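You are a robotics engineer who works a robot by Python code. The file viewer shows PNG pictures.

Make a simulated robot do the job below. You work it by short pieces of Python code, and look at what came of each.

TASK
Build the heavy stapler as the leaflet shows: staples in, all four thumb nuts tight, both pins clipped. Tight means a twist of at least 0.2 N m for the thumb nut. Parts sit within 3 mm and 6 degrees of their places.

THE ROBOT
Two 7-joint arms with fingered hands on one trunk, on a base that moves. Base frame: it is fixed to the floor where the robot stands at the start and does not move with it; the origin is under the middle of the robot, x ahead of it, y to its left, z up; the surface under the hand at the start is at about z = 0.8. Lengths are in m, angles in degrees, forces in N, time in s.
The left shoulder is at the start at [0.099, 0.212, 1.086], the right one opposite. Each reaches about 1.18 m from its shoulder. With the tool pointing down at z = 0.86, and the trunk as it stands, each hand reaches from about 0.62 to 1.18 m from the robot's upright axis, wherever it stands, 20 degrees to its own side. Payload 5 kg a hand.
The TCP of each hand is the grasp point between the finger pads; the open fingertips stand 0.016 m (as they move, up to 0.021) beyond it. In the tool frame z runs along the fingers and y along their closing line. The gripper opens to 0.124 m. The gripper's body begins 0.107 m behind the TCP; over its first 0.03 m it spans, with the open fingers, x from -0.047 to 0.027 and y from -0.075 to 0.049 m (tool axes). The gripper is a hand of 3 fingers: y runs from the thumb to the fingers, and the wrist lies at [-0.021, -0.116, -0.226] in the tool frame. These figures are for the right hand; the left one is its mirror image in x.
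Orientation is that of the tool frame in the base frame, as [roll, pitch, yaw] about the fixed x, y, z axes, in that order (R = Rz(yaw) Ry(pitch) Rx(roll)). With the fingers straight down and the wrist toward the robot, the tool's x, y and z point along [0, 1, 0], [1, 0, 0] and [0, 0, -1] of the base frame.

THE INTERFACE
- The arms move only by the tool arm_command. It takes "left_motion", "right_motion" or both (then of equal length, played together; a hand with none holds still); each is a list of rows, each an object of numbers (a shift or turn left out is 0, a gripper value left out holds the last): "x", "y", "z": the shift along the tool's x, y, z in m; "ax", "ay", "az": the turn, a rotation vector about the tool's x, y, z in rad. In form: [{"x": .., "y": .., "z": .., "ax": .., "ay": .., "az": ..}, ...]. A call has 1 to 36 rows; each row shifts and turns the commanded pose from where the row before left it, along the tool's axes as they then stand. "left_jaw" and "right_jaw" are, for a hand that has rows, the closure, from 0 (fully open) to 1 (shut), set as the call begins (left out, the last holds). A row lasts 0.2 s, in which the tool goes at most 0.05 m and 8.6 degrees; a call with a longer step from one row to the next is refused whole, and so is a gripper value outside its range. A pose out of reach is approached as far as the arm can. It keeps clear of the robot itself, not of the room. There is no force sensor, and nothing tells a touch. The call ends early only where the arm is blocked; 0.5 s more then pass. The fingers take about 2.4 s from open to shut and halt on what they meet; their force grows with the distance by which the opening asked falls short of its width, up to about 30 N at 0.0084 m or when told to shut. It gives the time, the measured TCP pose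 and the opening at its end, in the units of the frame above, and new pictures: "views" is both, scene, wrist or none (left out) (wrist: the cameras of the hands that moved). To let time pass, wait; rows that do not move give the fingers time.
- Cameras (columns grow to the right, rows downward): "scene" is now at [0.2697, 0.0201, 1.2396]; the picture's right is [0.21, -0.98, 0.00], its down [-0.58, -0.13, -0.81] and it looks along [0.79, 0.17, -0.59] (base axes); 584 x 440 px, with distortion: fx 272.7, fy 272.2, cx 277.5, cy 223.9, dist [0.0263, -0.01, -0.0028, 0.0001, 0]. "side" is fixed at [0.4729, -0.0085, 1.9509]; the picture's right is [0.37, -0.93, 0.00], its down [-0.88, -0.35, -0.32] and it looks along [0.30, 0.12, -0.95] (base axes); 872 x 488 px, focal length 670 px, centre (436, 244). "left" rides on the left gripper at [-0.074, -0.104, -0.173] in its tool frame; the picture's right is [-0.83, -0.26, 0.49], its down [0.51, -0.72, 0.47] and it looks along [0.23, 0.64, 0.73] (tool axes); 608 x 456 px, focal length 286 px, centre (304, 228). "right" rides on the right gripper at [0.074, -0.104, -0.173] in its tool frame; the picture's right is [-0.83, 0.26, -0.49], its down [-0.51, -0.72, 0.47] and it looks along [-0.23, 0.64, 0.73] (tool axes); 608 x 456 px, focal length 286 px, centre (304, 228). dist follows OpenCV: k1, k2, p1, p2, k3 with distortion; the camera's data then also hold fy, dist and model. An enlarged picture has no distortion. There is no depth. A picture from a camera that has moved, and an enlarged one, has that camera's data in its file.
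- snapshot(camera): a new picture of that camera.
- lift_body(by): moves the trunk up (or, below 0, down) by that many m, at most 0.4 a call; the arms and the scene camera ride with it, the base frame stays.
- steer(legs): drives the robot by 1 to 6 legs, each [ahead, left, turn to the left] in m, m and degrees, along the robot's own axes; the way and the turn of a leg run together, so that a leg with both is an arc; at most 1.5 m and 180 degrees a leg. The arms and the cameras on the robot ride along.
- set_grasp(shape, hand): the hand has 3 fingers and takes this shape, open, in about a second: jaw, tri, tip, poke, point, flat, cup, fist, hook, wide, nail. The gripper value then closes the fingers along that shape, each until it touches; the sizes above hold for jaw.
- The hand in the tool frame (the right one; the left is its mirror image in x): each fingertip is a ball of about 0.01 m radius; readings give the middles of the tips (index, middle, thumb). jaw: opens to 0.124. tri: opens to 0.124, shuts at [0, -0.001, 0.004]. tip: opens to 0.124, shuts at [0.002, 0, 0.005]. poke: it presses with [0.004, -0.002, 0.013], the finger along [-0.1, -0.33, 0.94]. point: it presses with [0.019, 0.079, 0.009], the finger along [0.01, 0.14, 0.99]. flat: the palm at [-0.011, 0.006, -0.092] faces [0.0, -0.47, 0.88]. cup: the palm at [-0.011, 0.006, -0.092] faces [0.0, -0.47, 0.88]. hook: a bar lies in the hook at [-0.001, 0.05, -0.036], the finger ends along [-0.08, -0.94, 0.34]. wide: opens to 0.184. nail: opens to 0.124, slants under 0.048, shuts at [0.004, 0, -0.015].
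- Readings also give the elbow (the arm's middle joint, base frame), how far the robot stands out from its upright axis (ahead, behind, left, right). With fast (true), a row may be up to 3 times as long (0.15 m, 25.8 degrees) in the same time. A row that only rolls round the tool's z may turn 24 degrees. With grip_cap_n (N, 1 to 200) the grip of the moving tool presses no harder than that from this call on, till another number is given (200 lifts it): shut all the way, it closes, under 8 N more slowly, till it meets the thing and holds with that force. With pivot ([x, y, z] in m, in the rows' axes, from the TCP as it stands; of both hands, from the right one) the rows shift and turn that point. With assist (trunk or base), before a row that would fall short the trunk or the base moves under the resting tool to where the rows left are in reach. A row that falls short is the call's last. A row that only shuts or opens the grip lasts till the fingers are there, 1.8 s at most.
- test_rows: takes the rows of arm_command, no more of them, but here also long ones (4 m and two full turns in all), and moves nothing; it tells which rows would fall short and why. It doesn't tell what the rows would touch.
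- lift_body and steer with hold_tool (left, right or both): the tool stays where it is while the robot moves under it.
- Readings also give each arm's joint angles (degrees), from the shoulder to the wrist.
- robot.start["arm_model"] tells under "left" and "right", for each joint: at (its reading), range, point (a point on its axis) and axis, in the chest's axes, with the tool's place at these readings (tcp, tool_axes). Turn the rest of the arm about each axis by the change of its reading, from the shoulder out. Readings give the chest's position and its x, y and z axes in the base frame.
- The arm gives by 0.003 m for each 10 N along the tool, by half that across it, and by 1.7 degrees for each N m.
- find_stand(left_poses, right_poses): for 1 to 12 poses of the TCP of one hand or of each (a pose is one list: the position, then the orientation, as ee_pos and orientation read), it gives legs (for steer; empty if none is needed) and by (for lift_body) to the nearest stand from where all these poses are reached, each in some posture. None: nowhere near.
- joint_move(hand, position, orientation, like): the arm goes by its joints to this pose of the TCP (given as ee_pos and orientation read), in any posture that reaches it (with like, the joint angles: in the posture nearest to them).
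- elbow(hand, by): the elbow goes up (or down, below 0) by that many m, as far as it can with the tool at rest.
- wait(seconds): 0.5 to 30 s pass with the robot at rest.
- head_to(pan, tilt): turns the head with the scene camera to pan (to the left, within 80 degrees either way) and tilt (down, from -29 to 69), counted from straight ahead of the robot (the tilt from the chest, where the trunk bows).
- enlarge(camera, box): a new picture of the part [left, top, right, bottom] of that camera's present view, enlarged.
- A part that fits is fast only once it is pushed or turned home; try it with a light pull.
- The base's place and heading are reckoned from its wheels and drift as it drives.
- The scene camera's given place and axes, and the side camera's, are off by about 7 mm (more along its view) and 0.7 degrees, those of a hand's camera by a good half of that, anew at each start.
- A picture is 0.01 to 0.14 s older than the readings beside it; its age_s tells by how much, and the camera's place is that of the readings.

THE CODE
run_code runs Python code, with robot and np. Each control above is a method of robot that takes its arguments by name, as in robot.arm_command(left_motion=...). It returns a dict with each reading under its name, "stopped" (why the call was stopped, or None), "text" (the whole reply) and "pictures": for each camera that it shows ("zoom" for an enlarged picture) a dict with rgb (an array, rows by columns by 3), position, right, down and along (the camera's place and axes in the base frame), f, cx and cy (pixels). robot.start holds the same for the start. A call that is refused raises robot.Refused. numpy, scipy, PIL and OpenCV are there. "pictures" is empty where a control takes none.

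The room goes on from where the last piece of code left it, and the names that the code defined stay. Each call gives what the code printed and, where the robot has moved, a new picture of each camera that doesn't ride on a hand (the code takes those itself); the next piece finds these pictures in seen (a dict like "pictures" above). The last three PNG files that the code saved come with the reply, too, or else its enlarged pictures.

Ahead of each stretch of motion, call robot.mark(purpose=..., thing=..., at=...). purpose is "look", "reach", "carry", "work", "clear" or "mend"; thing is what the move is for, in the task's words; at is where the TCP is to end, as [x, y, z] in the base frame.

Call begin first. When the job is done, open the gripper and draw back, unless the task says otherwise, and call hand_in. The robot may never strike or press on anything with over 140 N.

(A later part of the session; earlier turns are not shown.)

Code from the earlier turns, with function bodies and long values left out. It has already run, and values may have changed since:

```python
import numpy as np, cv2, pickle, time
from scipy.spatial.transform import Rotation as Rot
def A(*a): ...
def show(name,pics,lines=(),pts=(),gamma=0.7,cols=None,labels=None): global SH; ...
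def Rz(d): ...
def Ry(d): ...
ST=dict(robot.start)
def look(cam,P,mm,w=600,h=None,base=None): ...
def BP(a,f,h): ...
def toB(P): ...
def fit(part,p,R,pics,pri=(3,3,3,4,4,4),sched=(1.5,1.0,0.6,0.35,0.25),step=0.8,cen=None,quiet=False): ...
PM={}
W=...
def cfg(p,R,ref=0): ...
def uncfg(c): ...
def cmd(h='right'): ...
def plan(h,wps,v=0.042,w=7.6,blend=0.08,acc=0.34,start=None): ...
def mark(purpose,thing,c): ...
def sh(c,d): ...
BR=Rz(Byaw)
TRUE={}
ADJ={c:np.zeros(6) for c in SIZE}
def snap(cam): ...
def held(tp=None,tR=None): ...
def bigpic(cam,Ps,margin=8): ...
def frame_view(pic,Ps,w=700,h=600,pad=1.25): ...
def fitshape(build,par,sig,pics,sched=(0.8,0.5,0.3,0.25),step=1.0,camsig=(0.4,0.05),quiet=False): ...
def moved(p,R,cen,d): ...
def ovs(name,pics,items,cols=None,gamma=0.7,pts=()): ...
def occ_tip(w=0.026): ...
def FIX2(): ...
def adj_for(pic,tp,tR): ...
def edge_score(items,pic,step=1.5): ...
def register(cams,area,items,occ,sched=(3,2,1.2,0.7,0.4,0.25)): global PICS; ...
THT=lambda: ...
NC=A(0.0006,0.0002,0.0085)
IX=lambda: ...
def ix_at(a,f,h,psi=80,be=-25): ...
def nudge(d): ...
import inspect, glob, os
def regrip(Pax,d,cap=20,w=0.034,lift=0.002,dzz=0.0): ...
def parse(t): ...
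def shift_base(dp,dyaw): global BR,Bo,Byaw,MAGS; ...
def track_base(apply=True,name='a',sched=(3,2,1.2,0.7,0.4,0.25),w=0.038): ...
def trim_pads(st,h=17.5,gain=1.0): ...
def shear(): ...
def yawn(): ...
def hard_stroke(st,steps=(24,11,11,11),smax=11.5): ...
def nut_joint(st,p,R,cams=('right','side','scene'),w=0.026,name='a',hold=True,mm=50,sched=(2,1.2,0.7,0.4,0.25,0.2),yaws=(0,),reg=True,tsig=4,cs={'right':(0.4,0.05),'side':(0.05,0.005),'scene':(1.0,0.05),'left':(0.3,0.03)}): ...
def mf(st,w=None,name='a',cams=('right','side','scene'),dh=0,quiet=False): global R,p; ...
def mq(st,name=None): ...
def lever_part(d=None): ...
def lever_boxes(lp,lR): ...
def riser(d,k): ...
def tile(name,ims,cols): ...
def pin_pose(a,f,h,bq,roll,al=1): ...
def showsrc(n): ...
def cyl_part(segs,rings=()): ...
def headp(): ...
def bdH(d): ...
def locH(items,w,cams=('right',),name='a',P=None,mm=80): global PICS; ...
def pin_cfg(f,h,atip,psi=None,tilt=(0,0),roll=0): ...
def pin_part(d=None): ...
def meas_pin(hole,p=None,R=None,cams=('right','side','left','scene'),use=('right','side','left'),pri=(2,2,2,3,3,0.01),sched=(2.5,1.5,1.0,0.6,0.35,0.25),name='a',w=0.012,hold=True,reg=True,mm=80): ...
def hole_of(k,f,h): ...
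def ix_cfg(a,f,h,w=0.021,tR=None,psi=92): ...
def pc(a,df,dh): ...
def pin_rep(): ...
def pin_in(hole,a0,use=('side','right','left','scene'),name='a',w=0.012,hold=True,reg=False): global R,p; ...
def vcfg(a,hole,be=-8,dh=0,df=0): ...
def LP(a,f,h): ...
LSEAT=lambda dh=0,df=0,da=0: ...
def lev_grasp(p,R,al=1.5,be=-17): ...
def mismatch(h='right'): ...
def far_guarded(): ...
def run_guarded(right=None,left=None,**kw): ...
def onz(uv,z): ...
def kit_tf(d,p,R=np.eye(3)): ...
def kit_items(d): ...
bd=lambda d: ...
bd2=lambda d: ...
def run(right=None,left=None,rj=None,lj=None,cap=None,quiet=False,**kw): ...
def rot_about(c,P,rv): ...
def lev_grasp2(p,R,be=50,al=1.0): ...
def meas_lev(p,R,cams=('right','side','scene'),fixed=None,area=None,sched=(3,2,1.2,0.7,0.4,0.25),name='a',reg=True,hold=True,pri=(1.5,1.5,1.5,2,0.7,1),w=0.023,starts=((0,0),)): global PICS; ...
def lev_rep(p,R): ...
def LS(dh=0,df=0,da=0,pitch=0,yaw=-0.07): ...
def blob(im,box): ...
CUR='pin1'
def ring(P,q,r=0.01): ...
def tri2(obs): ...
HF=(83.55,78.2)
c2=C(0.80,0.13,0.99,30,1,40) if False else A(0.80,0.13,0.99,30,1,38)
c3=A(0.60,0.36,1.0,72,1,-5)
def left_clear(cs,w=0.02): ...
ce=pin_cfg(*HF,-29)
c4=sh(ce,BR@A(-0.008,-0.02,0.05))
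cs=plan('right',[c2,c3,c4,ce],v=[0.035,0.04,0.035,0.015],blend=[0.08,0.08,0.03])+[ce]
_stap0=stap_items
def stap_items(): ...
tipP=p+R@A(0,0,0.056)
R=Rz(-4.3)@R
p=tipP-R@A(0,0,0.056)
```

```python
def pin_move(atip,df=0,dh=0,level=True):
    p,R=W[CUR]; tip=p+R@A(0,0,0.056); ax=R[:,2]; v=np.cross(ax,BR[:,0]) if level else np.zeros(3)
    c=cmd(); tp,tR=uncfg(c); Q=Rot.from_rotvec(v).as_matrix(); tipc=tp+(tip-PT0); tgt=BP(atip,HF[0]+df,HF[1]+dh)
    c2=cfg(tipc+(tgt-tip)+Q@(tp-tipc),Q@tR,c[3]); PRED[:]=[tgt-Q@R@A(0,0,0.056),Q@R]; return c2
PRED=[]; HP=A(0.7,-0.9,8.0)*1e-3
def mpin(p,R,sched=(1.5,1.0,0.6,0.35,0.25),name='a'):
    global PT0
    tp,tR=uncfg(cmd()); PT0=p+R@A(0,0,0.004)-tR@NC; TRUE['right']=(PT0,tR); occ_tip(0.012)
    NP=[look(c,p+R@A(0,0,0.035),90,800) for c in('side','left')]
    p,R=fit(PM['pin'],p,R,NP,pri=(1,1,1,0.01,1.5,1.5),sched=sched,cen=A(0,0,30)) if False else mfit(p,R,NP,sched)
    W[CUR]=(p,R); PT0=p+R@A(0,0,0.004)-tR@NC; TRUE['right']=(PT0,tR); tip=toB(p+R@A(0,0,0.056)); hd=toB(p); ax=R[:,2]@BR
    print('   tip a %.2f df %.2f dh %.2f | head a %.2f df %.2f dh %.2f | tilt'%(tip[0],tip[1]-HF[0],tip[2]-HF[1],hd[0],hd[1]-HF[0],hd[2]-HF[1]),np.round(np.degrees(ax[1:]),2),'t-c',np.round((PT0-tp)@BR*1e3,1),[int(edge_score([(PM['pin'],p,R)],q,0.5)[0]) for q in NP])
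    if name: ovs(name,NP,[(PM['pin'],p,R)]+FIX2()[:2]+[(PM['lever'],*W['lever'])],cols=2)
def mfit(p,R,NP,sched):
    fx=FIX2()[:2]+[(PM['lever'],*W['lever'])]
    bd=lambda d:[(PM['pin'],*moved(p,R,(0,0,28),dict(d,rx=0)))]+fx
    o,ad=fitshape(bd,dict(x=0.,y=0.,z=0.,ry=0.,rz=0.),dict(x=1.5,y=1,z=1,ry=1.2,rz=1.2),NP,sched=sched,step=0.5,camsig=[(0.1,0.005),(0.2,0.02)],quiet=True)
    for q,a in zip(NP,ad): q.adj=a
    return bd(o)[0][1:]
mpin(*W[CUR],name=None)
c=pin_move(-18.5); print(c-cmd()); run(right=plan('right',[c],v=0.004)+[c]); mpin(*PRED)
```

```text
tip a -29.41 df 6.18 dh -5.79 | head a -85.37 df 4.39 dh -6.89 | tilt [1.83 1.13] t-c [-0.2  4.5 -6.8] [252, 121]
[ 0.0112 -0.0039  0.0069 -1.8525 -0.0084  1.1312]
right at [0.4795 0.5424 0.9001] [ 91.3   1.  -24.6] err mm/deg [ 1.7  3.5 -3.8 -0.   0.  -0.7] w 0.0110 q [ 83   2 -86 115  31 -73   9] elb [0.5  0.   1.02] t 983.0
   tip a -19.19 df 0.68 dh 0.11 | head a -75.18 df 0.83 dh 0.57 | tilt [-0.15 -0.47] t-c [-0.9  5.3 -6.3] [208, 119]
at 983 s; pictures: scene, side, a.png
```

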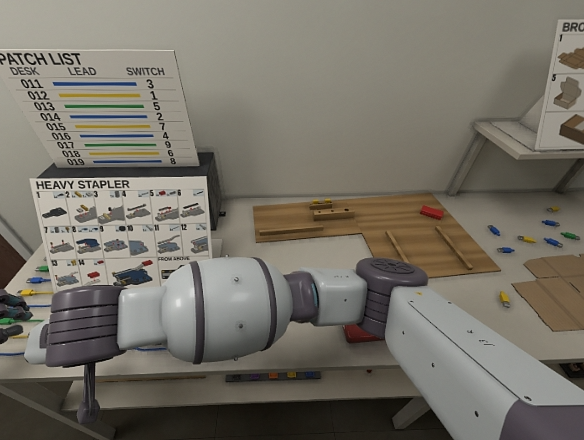

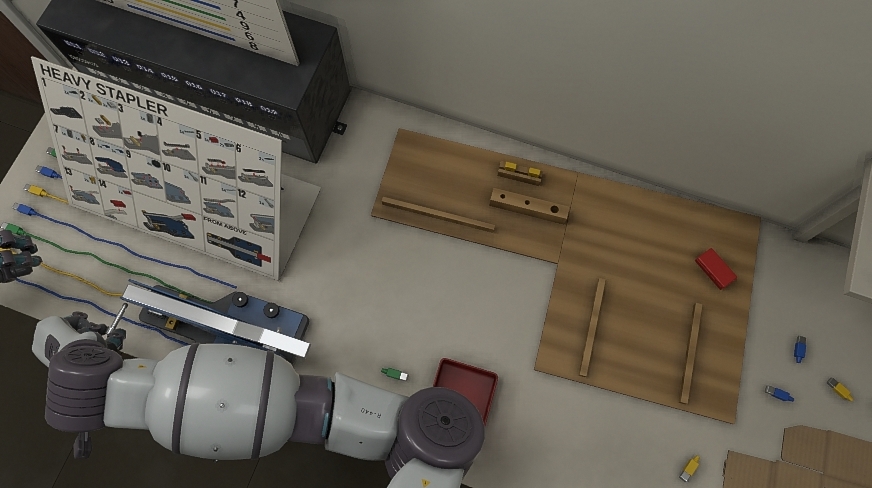

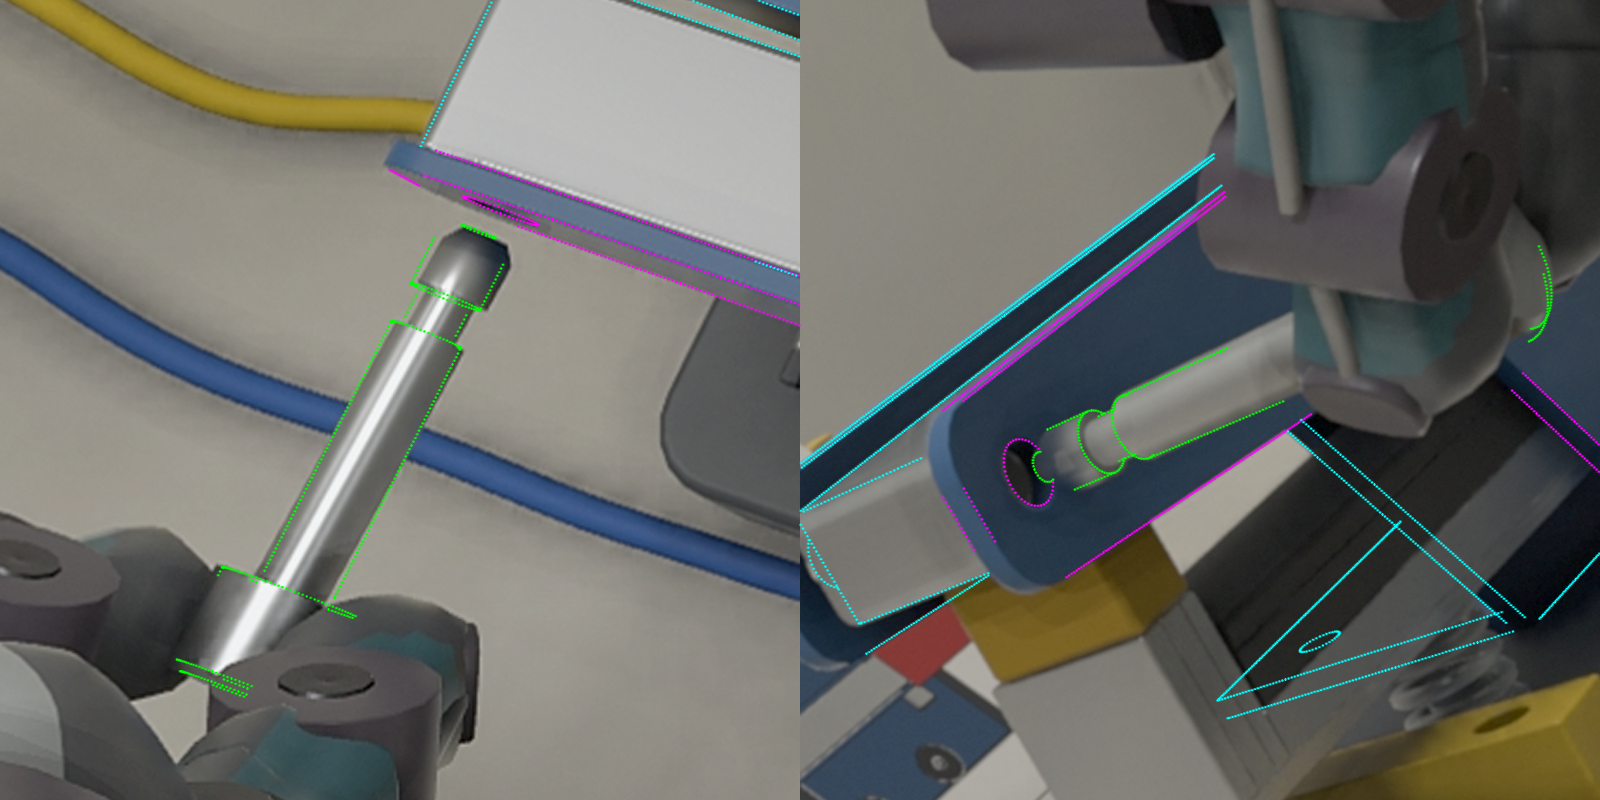

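```python
def mfit(p,R,NP,sched,starts=(-1.5,0,1.5)):
    fx=FIX2()[:2]+[(PM['lever'],*W['lever'])]; a0=[q.adj.copy() for q in NP]; best=None
    for rz in starts:
        for q,a in zip(NP,a0): q.adj=a.copy()
        p1,R1=moved(p,R,(0,0,36),dict(x=0,y=0,z=0,rx=0,ry=0,rz=rz))
        bd=lambda d:[(PM['pin'],*moved(p1,R1,(0,0,28),dict(d,rx=0)))]+fx
        o,ad=fitshape(bd,dict(x=0.,y=0.,z=0.,ry=0.,rz=0.),dict(x=1.5,y=1,z=1,ry=1.2,rz=1.2),NP,sched=sched,step=0.5,camsig=[(0.1,0.005),(0.2,0.02)],quiet=True)
        for q,a in zip(NP,ad): q.adj=a
        it=bd(o); sc=sum(edge_score(it[:1],q,0.5)[0] for q in NP)
        if best is None or sc>best[0]: best=(sc,it,ad)
    for q,a in zip(NP,best[2]): q.adj=a
    return best[1][0][1:]
mpin(*W[CUR],sched=(0.7,0.5,0.35,0.25))
```

```text
tip a -19.18 df 0.52 dh 0.23 | head a -75.18 df 1.33 dh 0.39 | tilt [-0.83 -0.17] t-c [-0.8  5.8 -6.4] [222, 112]
at 983 s; pictures: a.png
```

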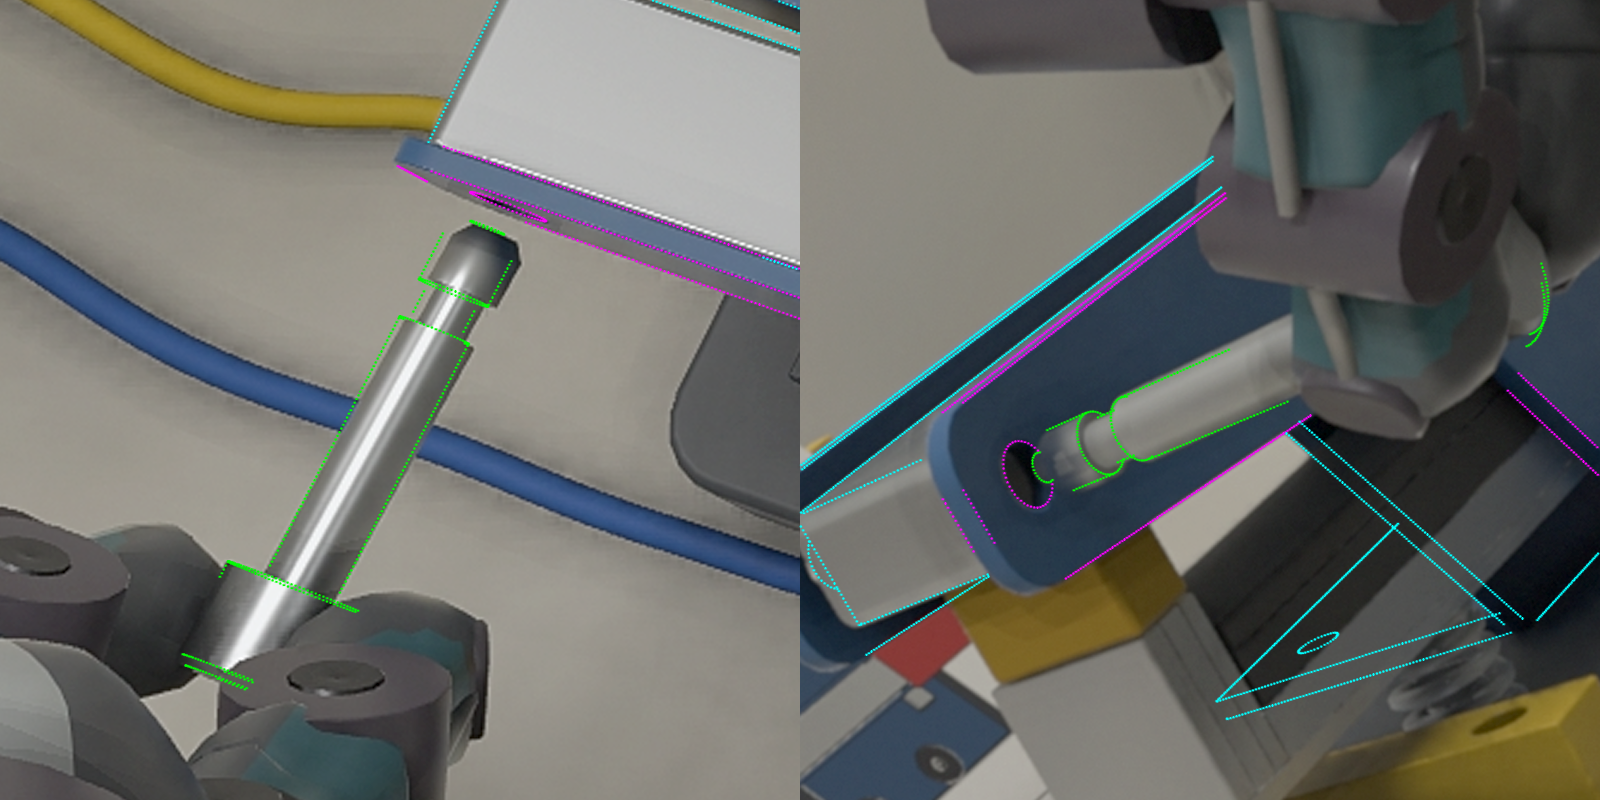

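```python
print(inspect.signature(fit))
def mfit(p,R,NP,sched,starts=(-1.5,0,1.5)):
    best=None
    for rz in starts:
        p1,R1=moved(p,R,(0,0,36),dict(x=0,y=0,z=0,rx=0,ry=0,rz=rz))
        with contextlib.redirect_stdout(io.StringIO()): p1,R1=fit(PM['pin'],p1,R1,NP,pri=(1.5,1,1,0.01,1.5,1.5),sched=sched,cen=A(0,0,28))
        sc=sum(edge_score([(PM['pin'],p1,R1)],q,0.5)[0] for q in NP)
        if best is None or sc>best[0]: best=(sc,p1,R1)
    return best[1:]
import io,contextlib
mpin(*W[CUR],sched=(1.0,0.6,0.35,0.25))
```

```text
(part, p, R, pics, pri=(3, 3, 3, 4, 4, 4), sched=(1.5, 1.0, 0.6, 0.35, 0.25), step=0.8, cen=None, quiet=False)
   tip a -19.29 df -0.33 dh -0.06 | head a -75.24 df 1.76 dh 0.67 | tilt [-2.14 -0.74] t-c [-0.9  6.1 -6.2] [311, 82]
at 983 s; pictures: a.png
```

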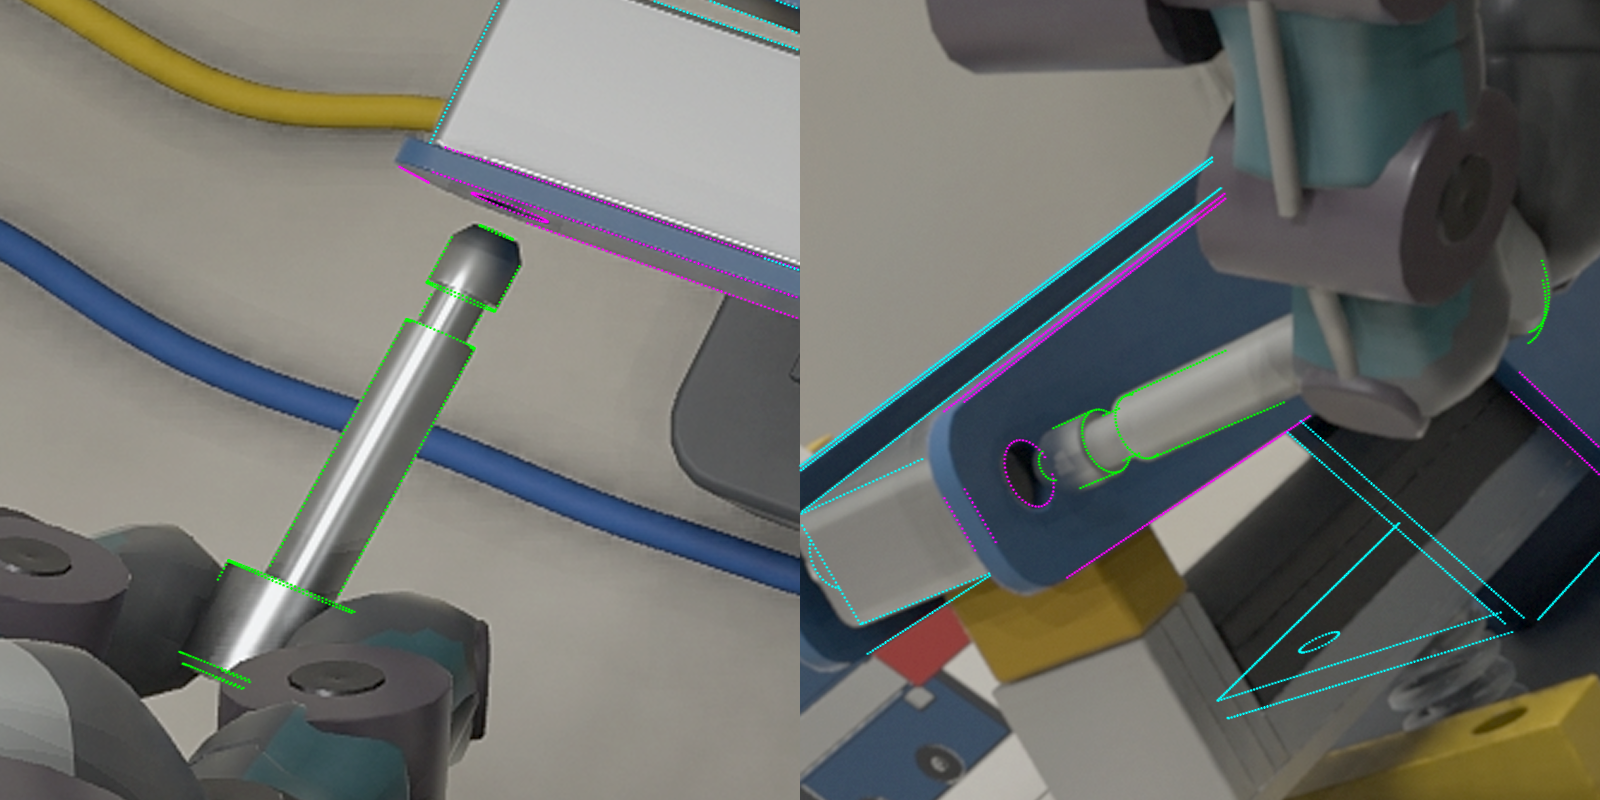

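```python
ca=pin_move(-18.2); cb=pin_move(-9.0); mark('work','front pin',pin_move(27)); cb=pin_move(-9.0)
run(right=plan('right',[ca],v=0.002)+plan('right',[cb],start=ca,v=0.0025)+[cb]); mpin(*PRED,sched=(1.5,1.0,0.6,0.35,0.25))
```

```text
right at [0.4897 0.5424 0.8985] [ 93.    0.8 -25.1] err mm/deg [ 1.7  4.8 -4.7 -0.6 -0.2 -0.4] w 0.0110 q [ 84   3 -86 114  32 -71   6] elb [ 0.51 -0.    1.02] t 984.5
   tip a -10.24 df -0.61 dh 0.11 | head a -66.24 df -0.11 dh 0.58 | tilt [-0.51 -0.48] t-c [-2.2  6.  -5.7] [261, 59]
at 985 s; pictures: scene, side, a.png
```

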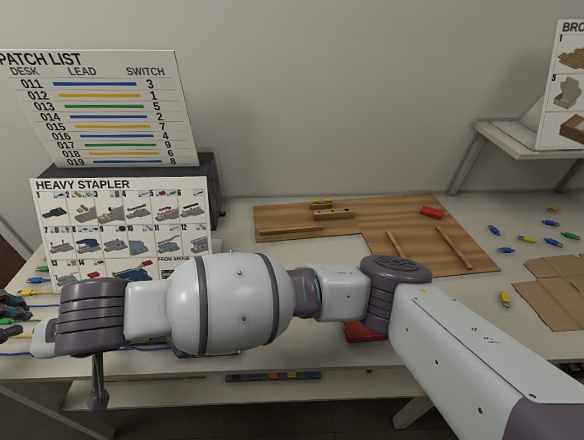

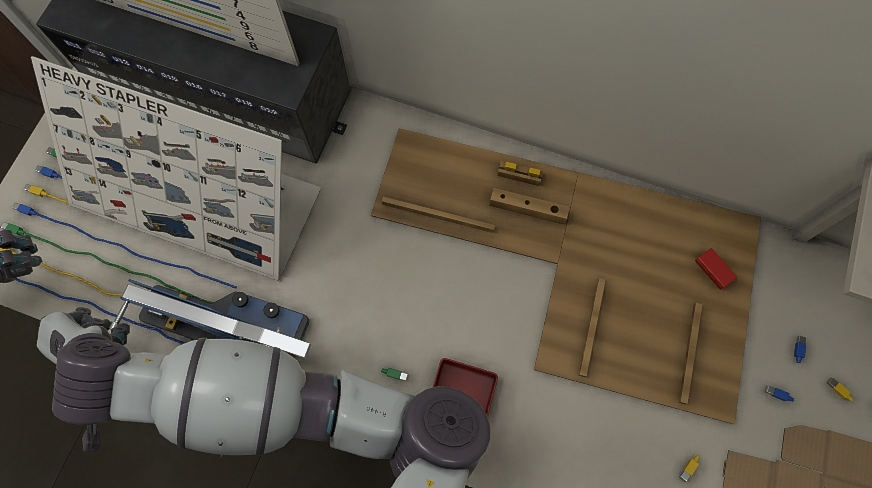

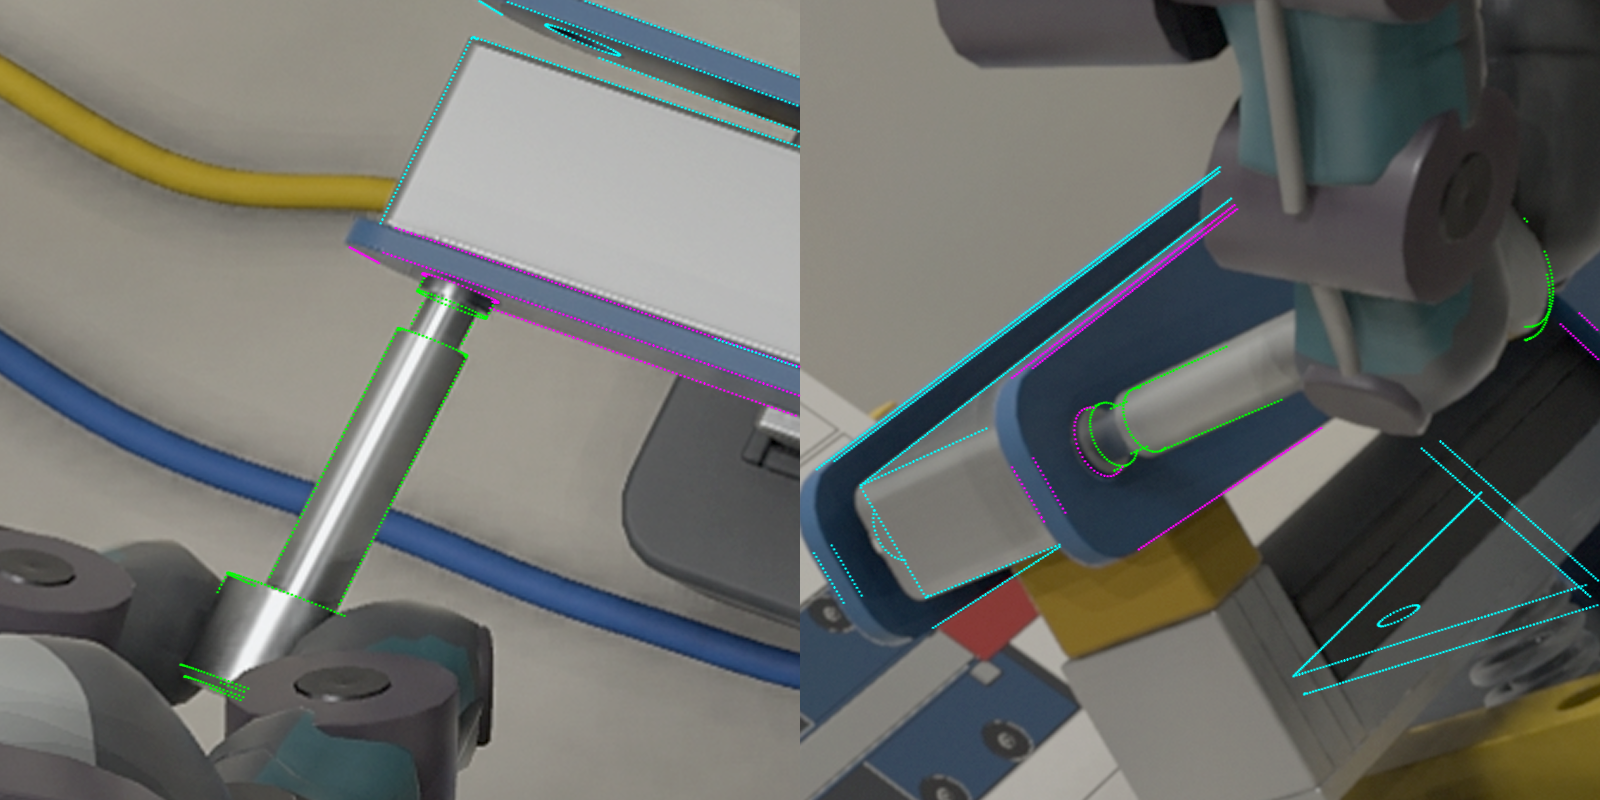

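```python
cb=pin_move(11.0,df=-0.35,dh=0.1); run(right=plan('right',[cb],v=0.003)+[cb]); mpin(*PRED,sched=(1.5,1.0,0.6,0.35,0.25))
```

```text
right at [0.5075 0.5422 0.9011] [ 93.7   0.8 -25.4] err mm/deg [-1.7  3.8 -1.6 -0.4 -0.2 -0.3] w 0.0101 q [ 84   4 -85 113  34 -69   4] elb [ 0.51 -0.01  1.03] t 986.5
   tip a 11.04 df -1.22 dh 0.62 | head a -44.94 df -0.89 dh -0.48 | tilt [-0.33  1.13] t-c [-2.1  5.4 -6.2] [113, 67]
at 987 s; pictures: scene, side, a.png
```

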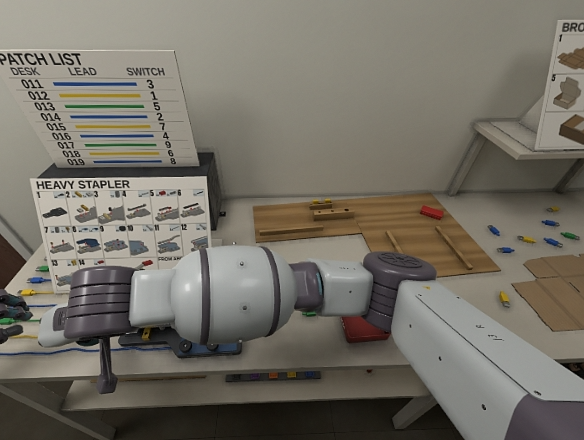

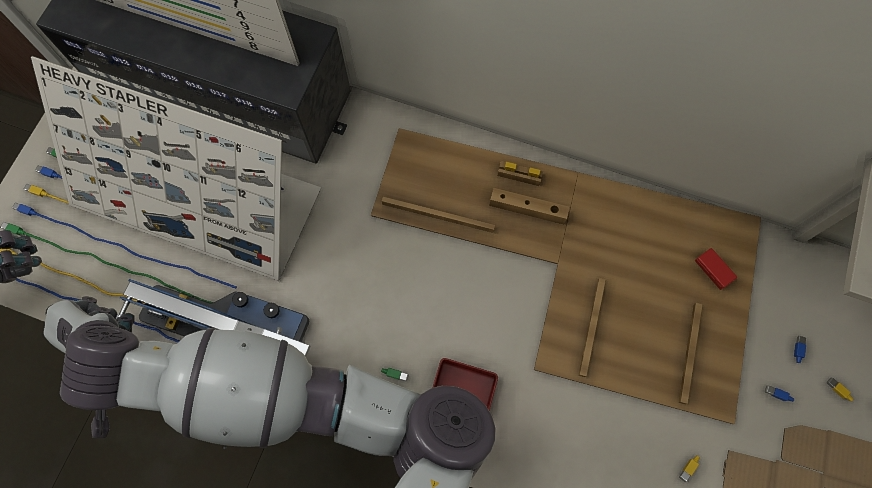

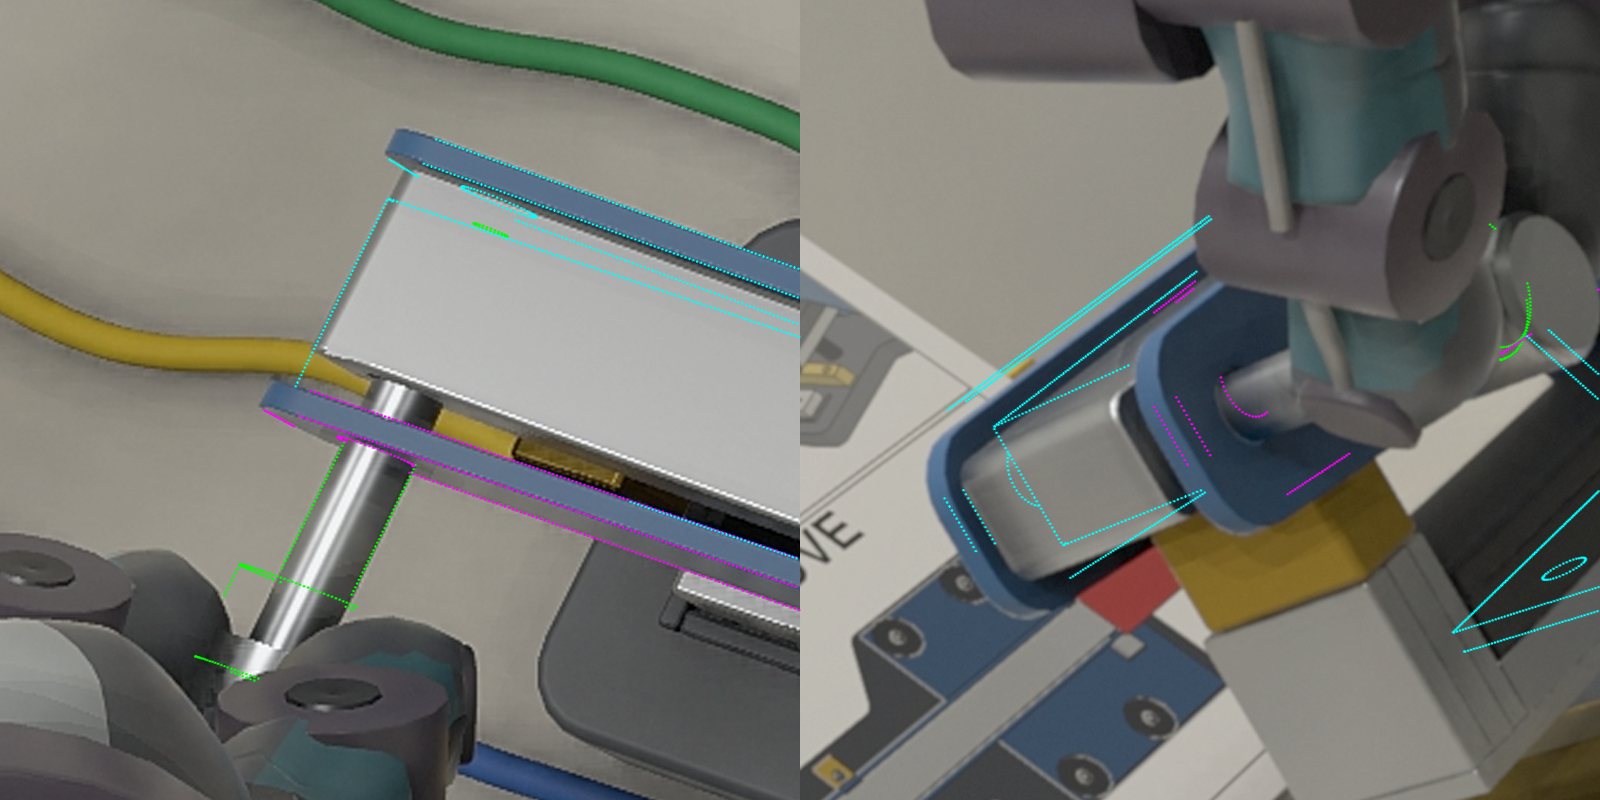

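```python
print(ST['right_fingertips'],ST['right_gripper_width'])
p,R=W[CUR]; W[CUR]=(p-BR@A(0.0085,0,0),R); 
tp,tR=uncfg(cmd()); TRUE['right']=(tp+BR@A(-0.003,0.005,-0.006),tR); occ_tip(0.012)
AF=[BP(a,f,h) for a in(-35,35) for f in(-20,100) for h in(0,92)]
q1=bigpic('left',AF); q2=bigpic('side',AF); q3=bigpic('right',AF)
ovs('a',[frame_view(q1,AF,1000,900,1.0),frame_view(q2,AF,1000,900,1.0)],stap_items(),cols=2)
show('b',[look('side',BP(-20,83,78),50,900),look('left',BP(-20,83,78),50,900)]); show('c',[snap('right')])
```

```text
[[0.0033, 0.0136, 0.0063], [-0.0117, -0.0025, -0.0719], [0.0025, -0.0153, 0.0035]] 0.0101
at 987 s; pictures: a.png, b.png, c.png
```

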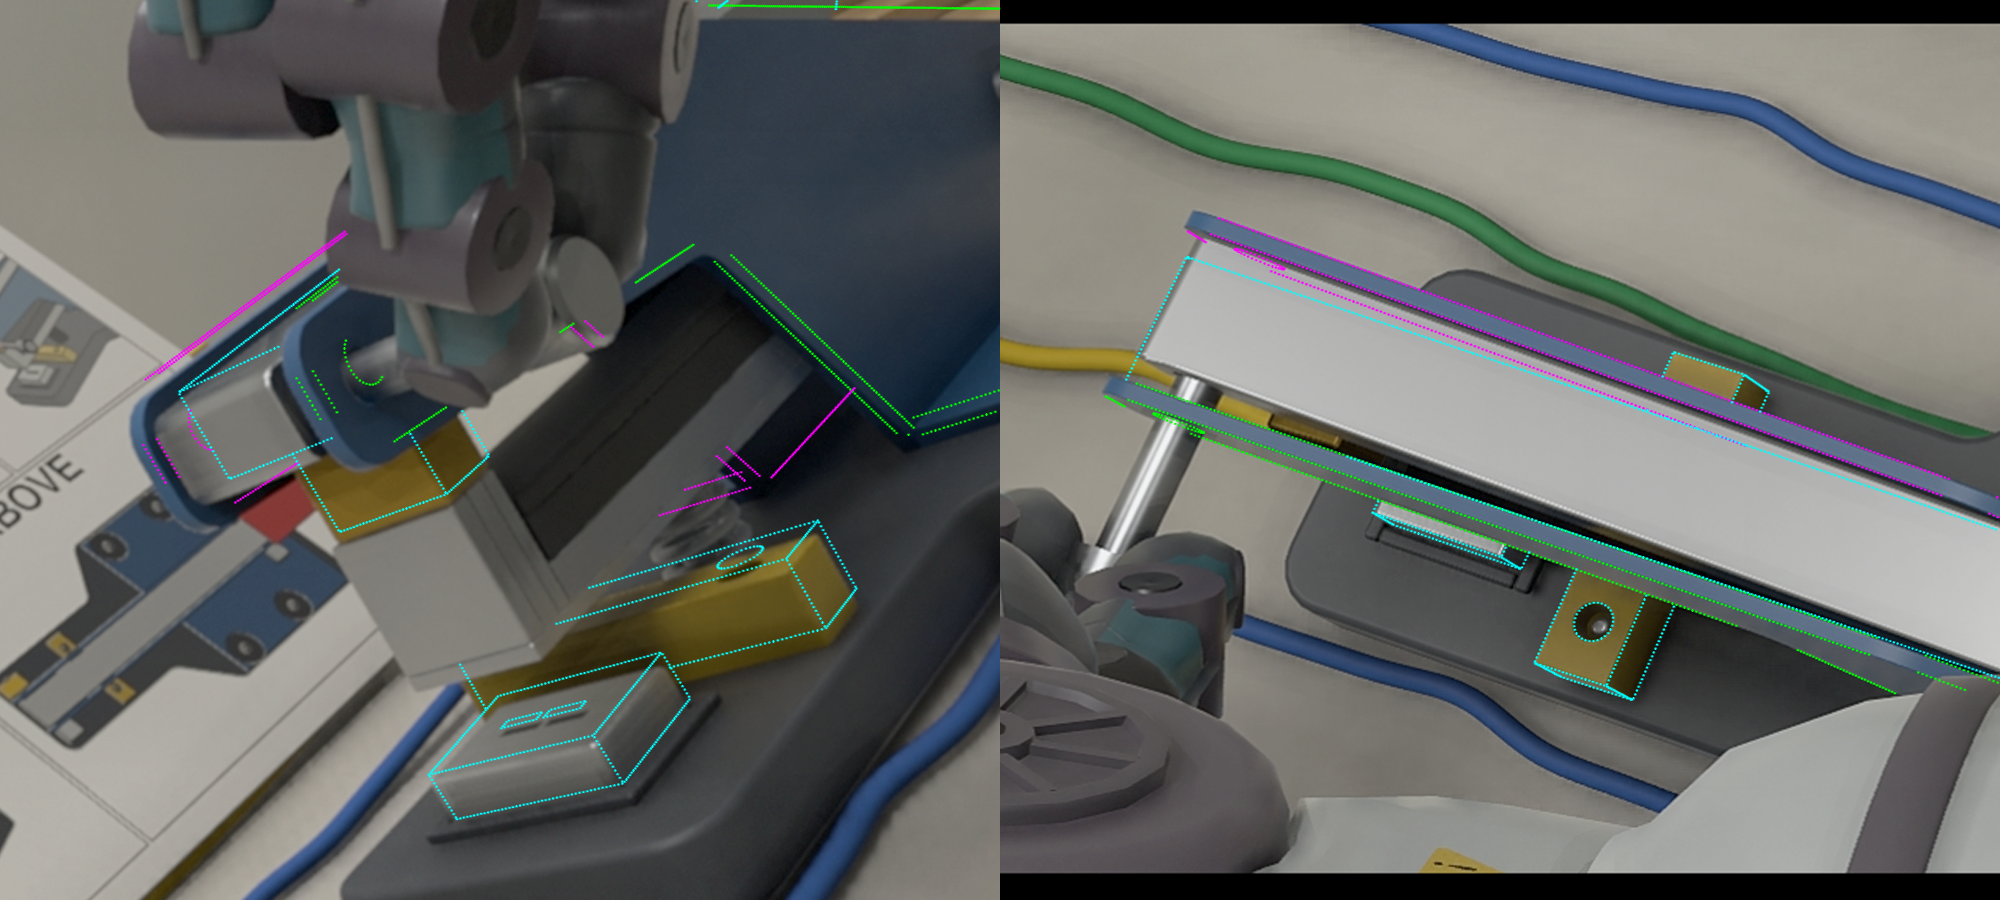

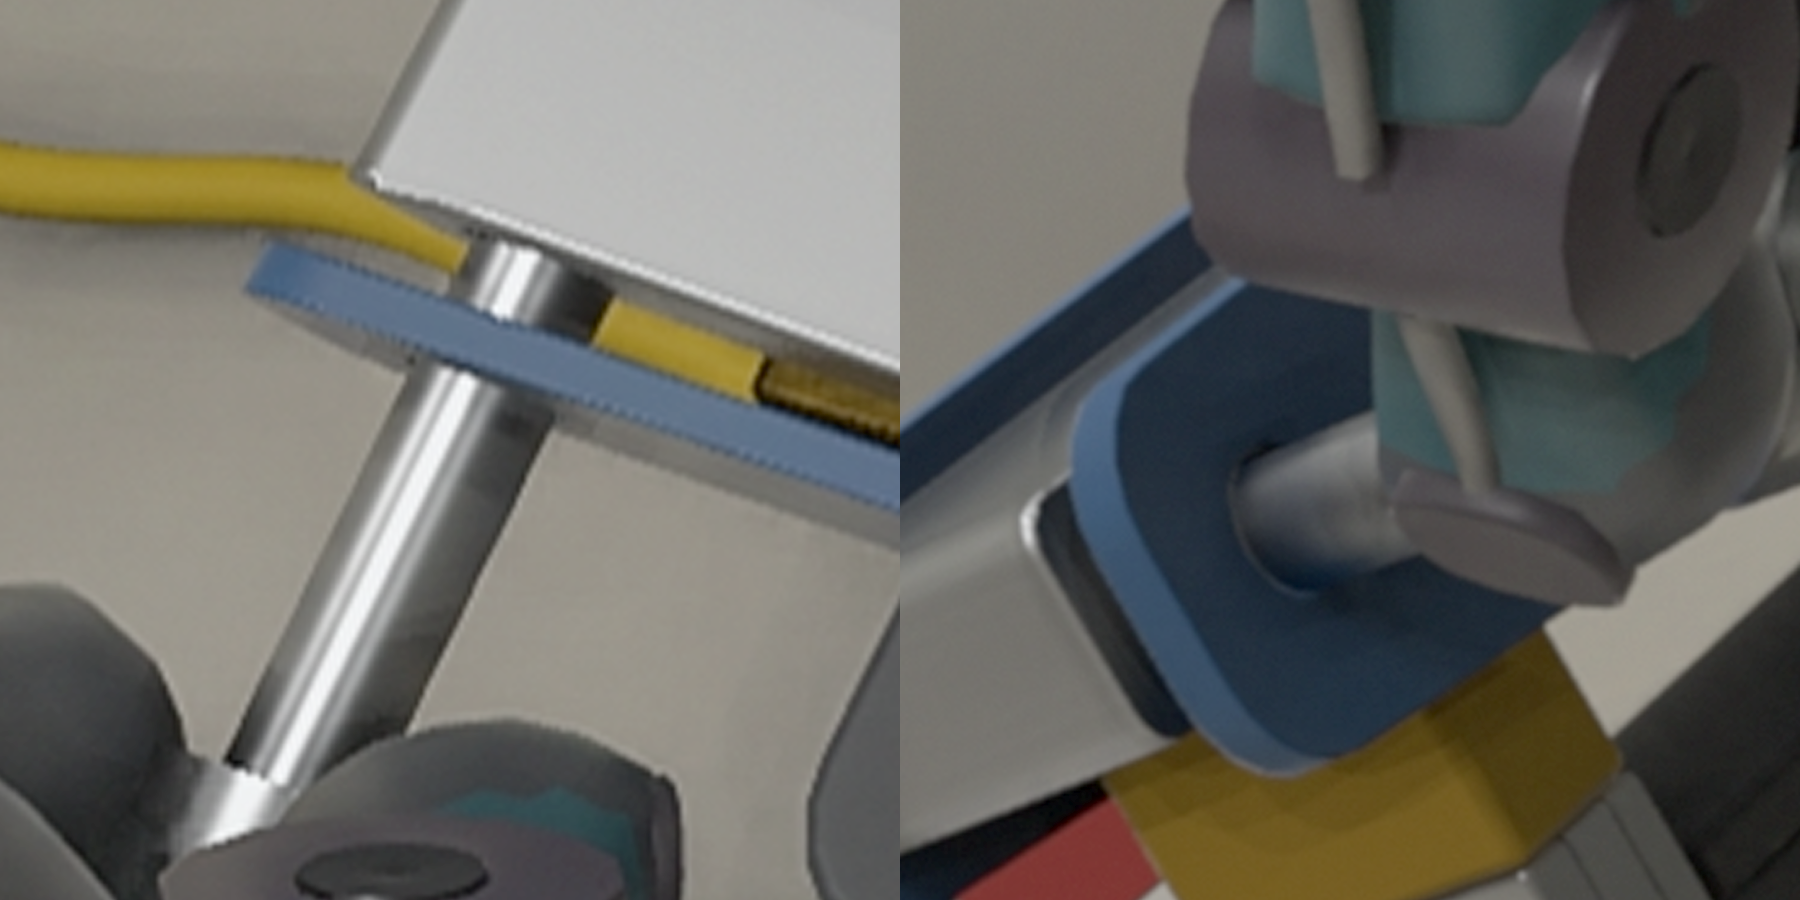

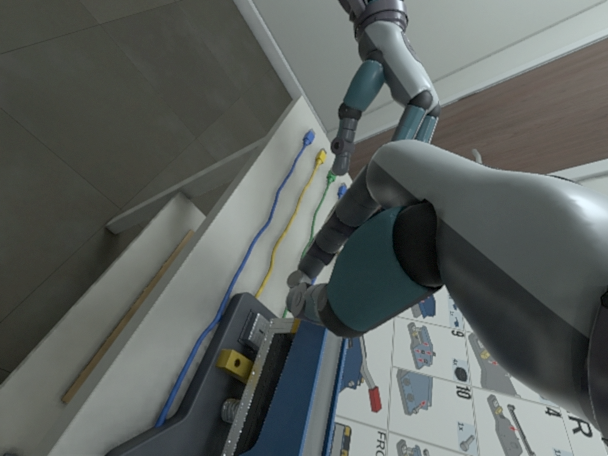

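```python
TR=TRUE['right']
register(('side','left'),AF,_stap0(),lambda:occ_tip(0.012)); TRUE['right']=TR; occ_tip(0.012)
pL,RL=W['lever']; pL,RL=moved(pL,RL,(0,-93.4,0),dict(x=0,y=0,z=0,rx=0,ry=0,rz=-1.45))
NP=[look(c,BP(-5,70,80),70,900) for c in('side','left')]
bd=lambda d:[(PM['lever'],*moved(pL,RL,(0,80,8),d))]+FIX2()[:2]
o,ad=fitshape(bd,dict(x=0.,y=0.,z=0.,rx=0.,ry=0.,rz=0.),dict(x=1,y=1,z=1,rx=0.3,ry=1.5,rz=0.3),NP,sched=(1.2,0.7,0.4,0.25,0.2),step=0.5,camsig=[(0.1,0.005),(0.2,0.02)])
W['lever']=bd(o)[0][1:]; lev_rep(*W['lever'])
for q,a in zip(NP,ad): q.adj=a
ovs('b',NP,bd(o),cols=2)
p,R=pin_pose(*HF,3.5) if False else (BP(-52.6,HF[0]-0.7,HF[1]),BR@Ry(90))
def mpin(p,R,sched=(1.5,1.0,0.6,0.35,0.25),name='a',grip_at=0.004,reg=True):
    global PT0
    tp,tR=uncfg(cmd()); PT0=p+R@A(0,0,grip_at)-tR@NC; TRUE['right']=(PT0,tR); occ_tip(0.012)
    if reg: register(('side','left'),AF,_stap0(),lambda:0,sched=(2,1.2,0.7,0.4,0.25)); TRUE['right']=(PT0,tR); occ_tip(0.012)
    NP=[look(c,p+R@A(0,0,0.028),80,900) for c in('side','left')]
    p,R=mfit(p,R,NP,sched)
    W[CUR]=(p,R); PT0=p+R@A(0,0,grip_at)-tR@NC; TRUE['right']=(PT0,tR); tip=toB(p+R@A(0,0,0.056)); hd=toB(p); ax=R[:,2]@BR
    print('   tip a %.2f df %.2f dh %.2f | head a %.2f df %.2f dh %.2f | tilt'%(tip[0],tip[1]-HF[0],tip[2]-HF[1],hd[0],hd[1]-HF[0],hd[2]-HF[1]),np.round(np.degrees(ax[1:]),2),'t-c',np.round((PT0-tp)@BR*1e3,1),[int(edge_score([(PM['pin'],p,R)],q,0.5)[0]) for q in NP])
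    if name: ovs(name,NP,[(PM['pin'],p,R)]+FIX2()[:2]+[(PM['lever'],*W['lever'])],cols=2)
mpin(p,R,grip_at=0.011,reg=False)
```

```text
reg  side 639/1460 left 406/1323
  n 1824 inl 0.76 {'x': '0.21~0.05', 'y': '0.04~0.15', 'z': '-0.03~0.07', 'rx': '-0.37~0.14', 'ry': '1.32~0.22', 'rz': '0.06~0.10'}
  cams [[0.0, 0.03, 0.0, -0.0, 0.0, -0.0], [0.26, -0.15, -0.07, 0.01, 0.02, 0.0]]
   hole [ 2.97 83.48 78.27] bottom@-58 [  0.82 -54.76  70.91] bottom@peg [  0.32 -90.15  71.09] pitch/roll/yaw [-0.3   1.29 -0.82]
   tip a 3.80 df -1.12 dh 0.69 | head a -52.17 df -0.91 dh -1.02 | tilt [-0.22  1.75] t-c [-2.3  5.4 -6.4] [158, 152]
at 987 s; pictures: b.png, a.png
```

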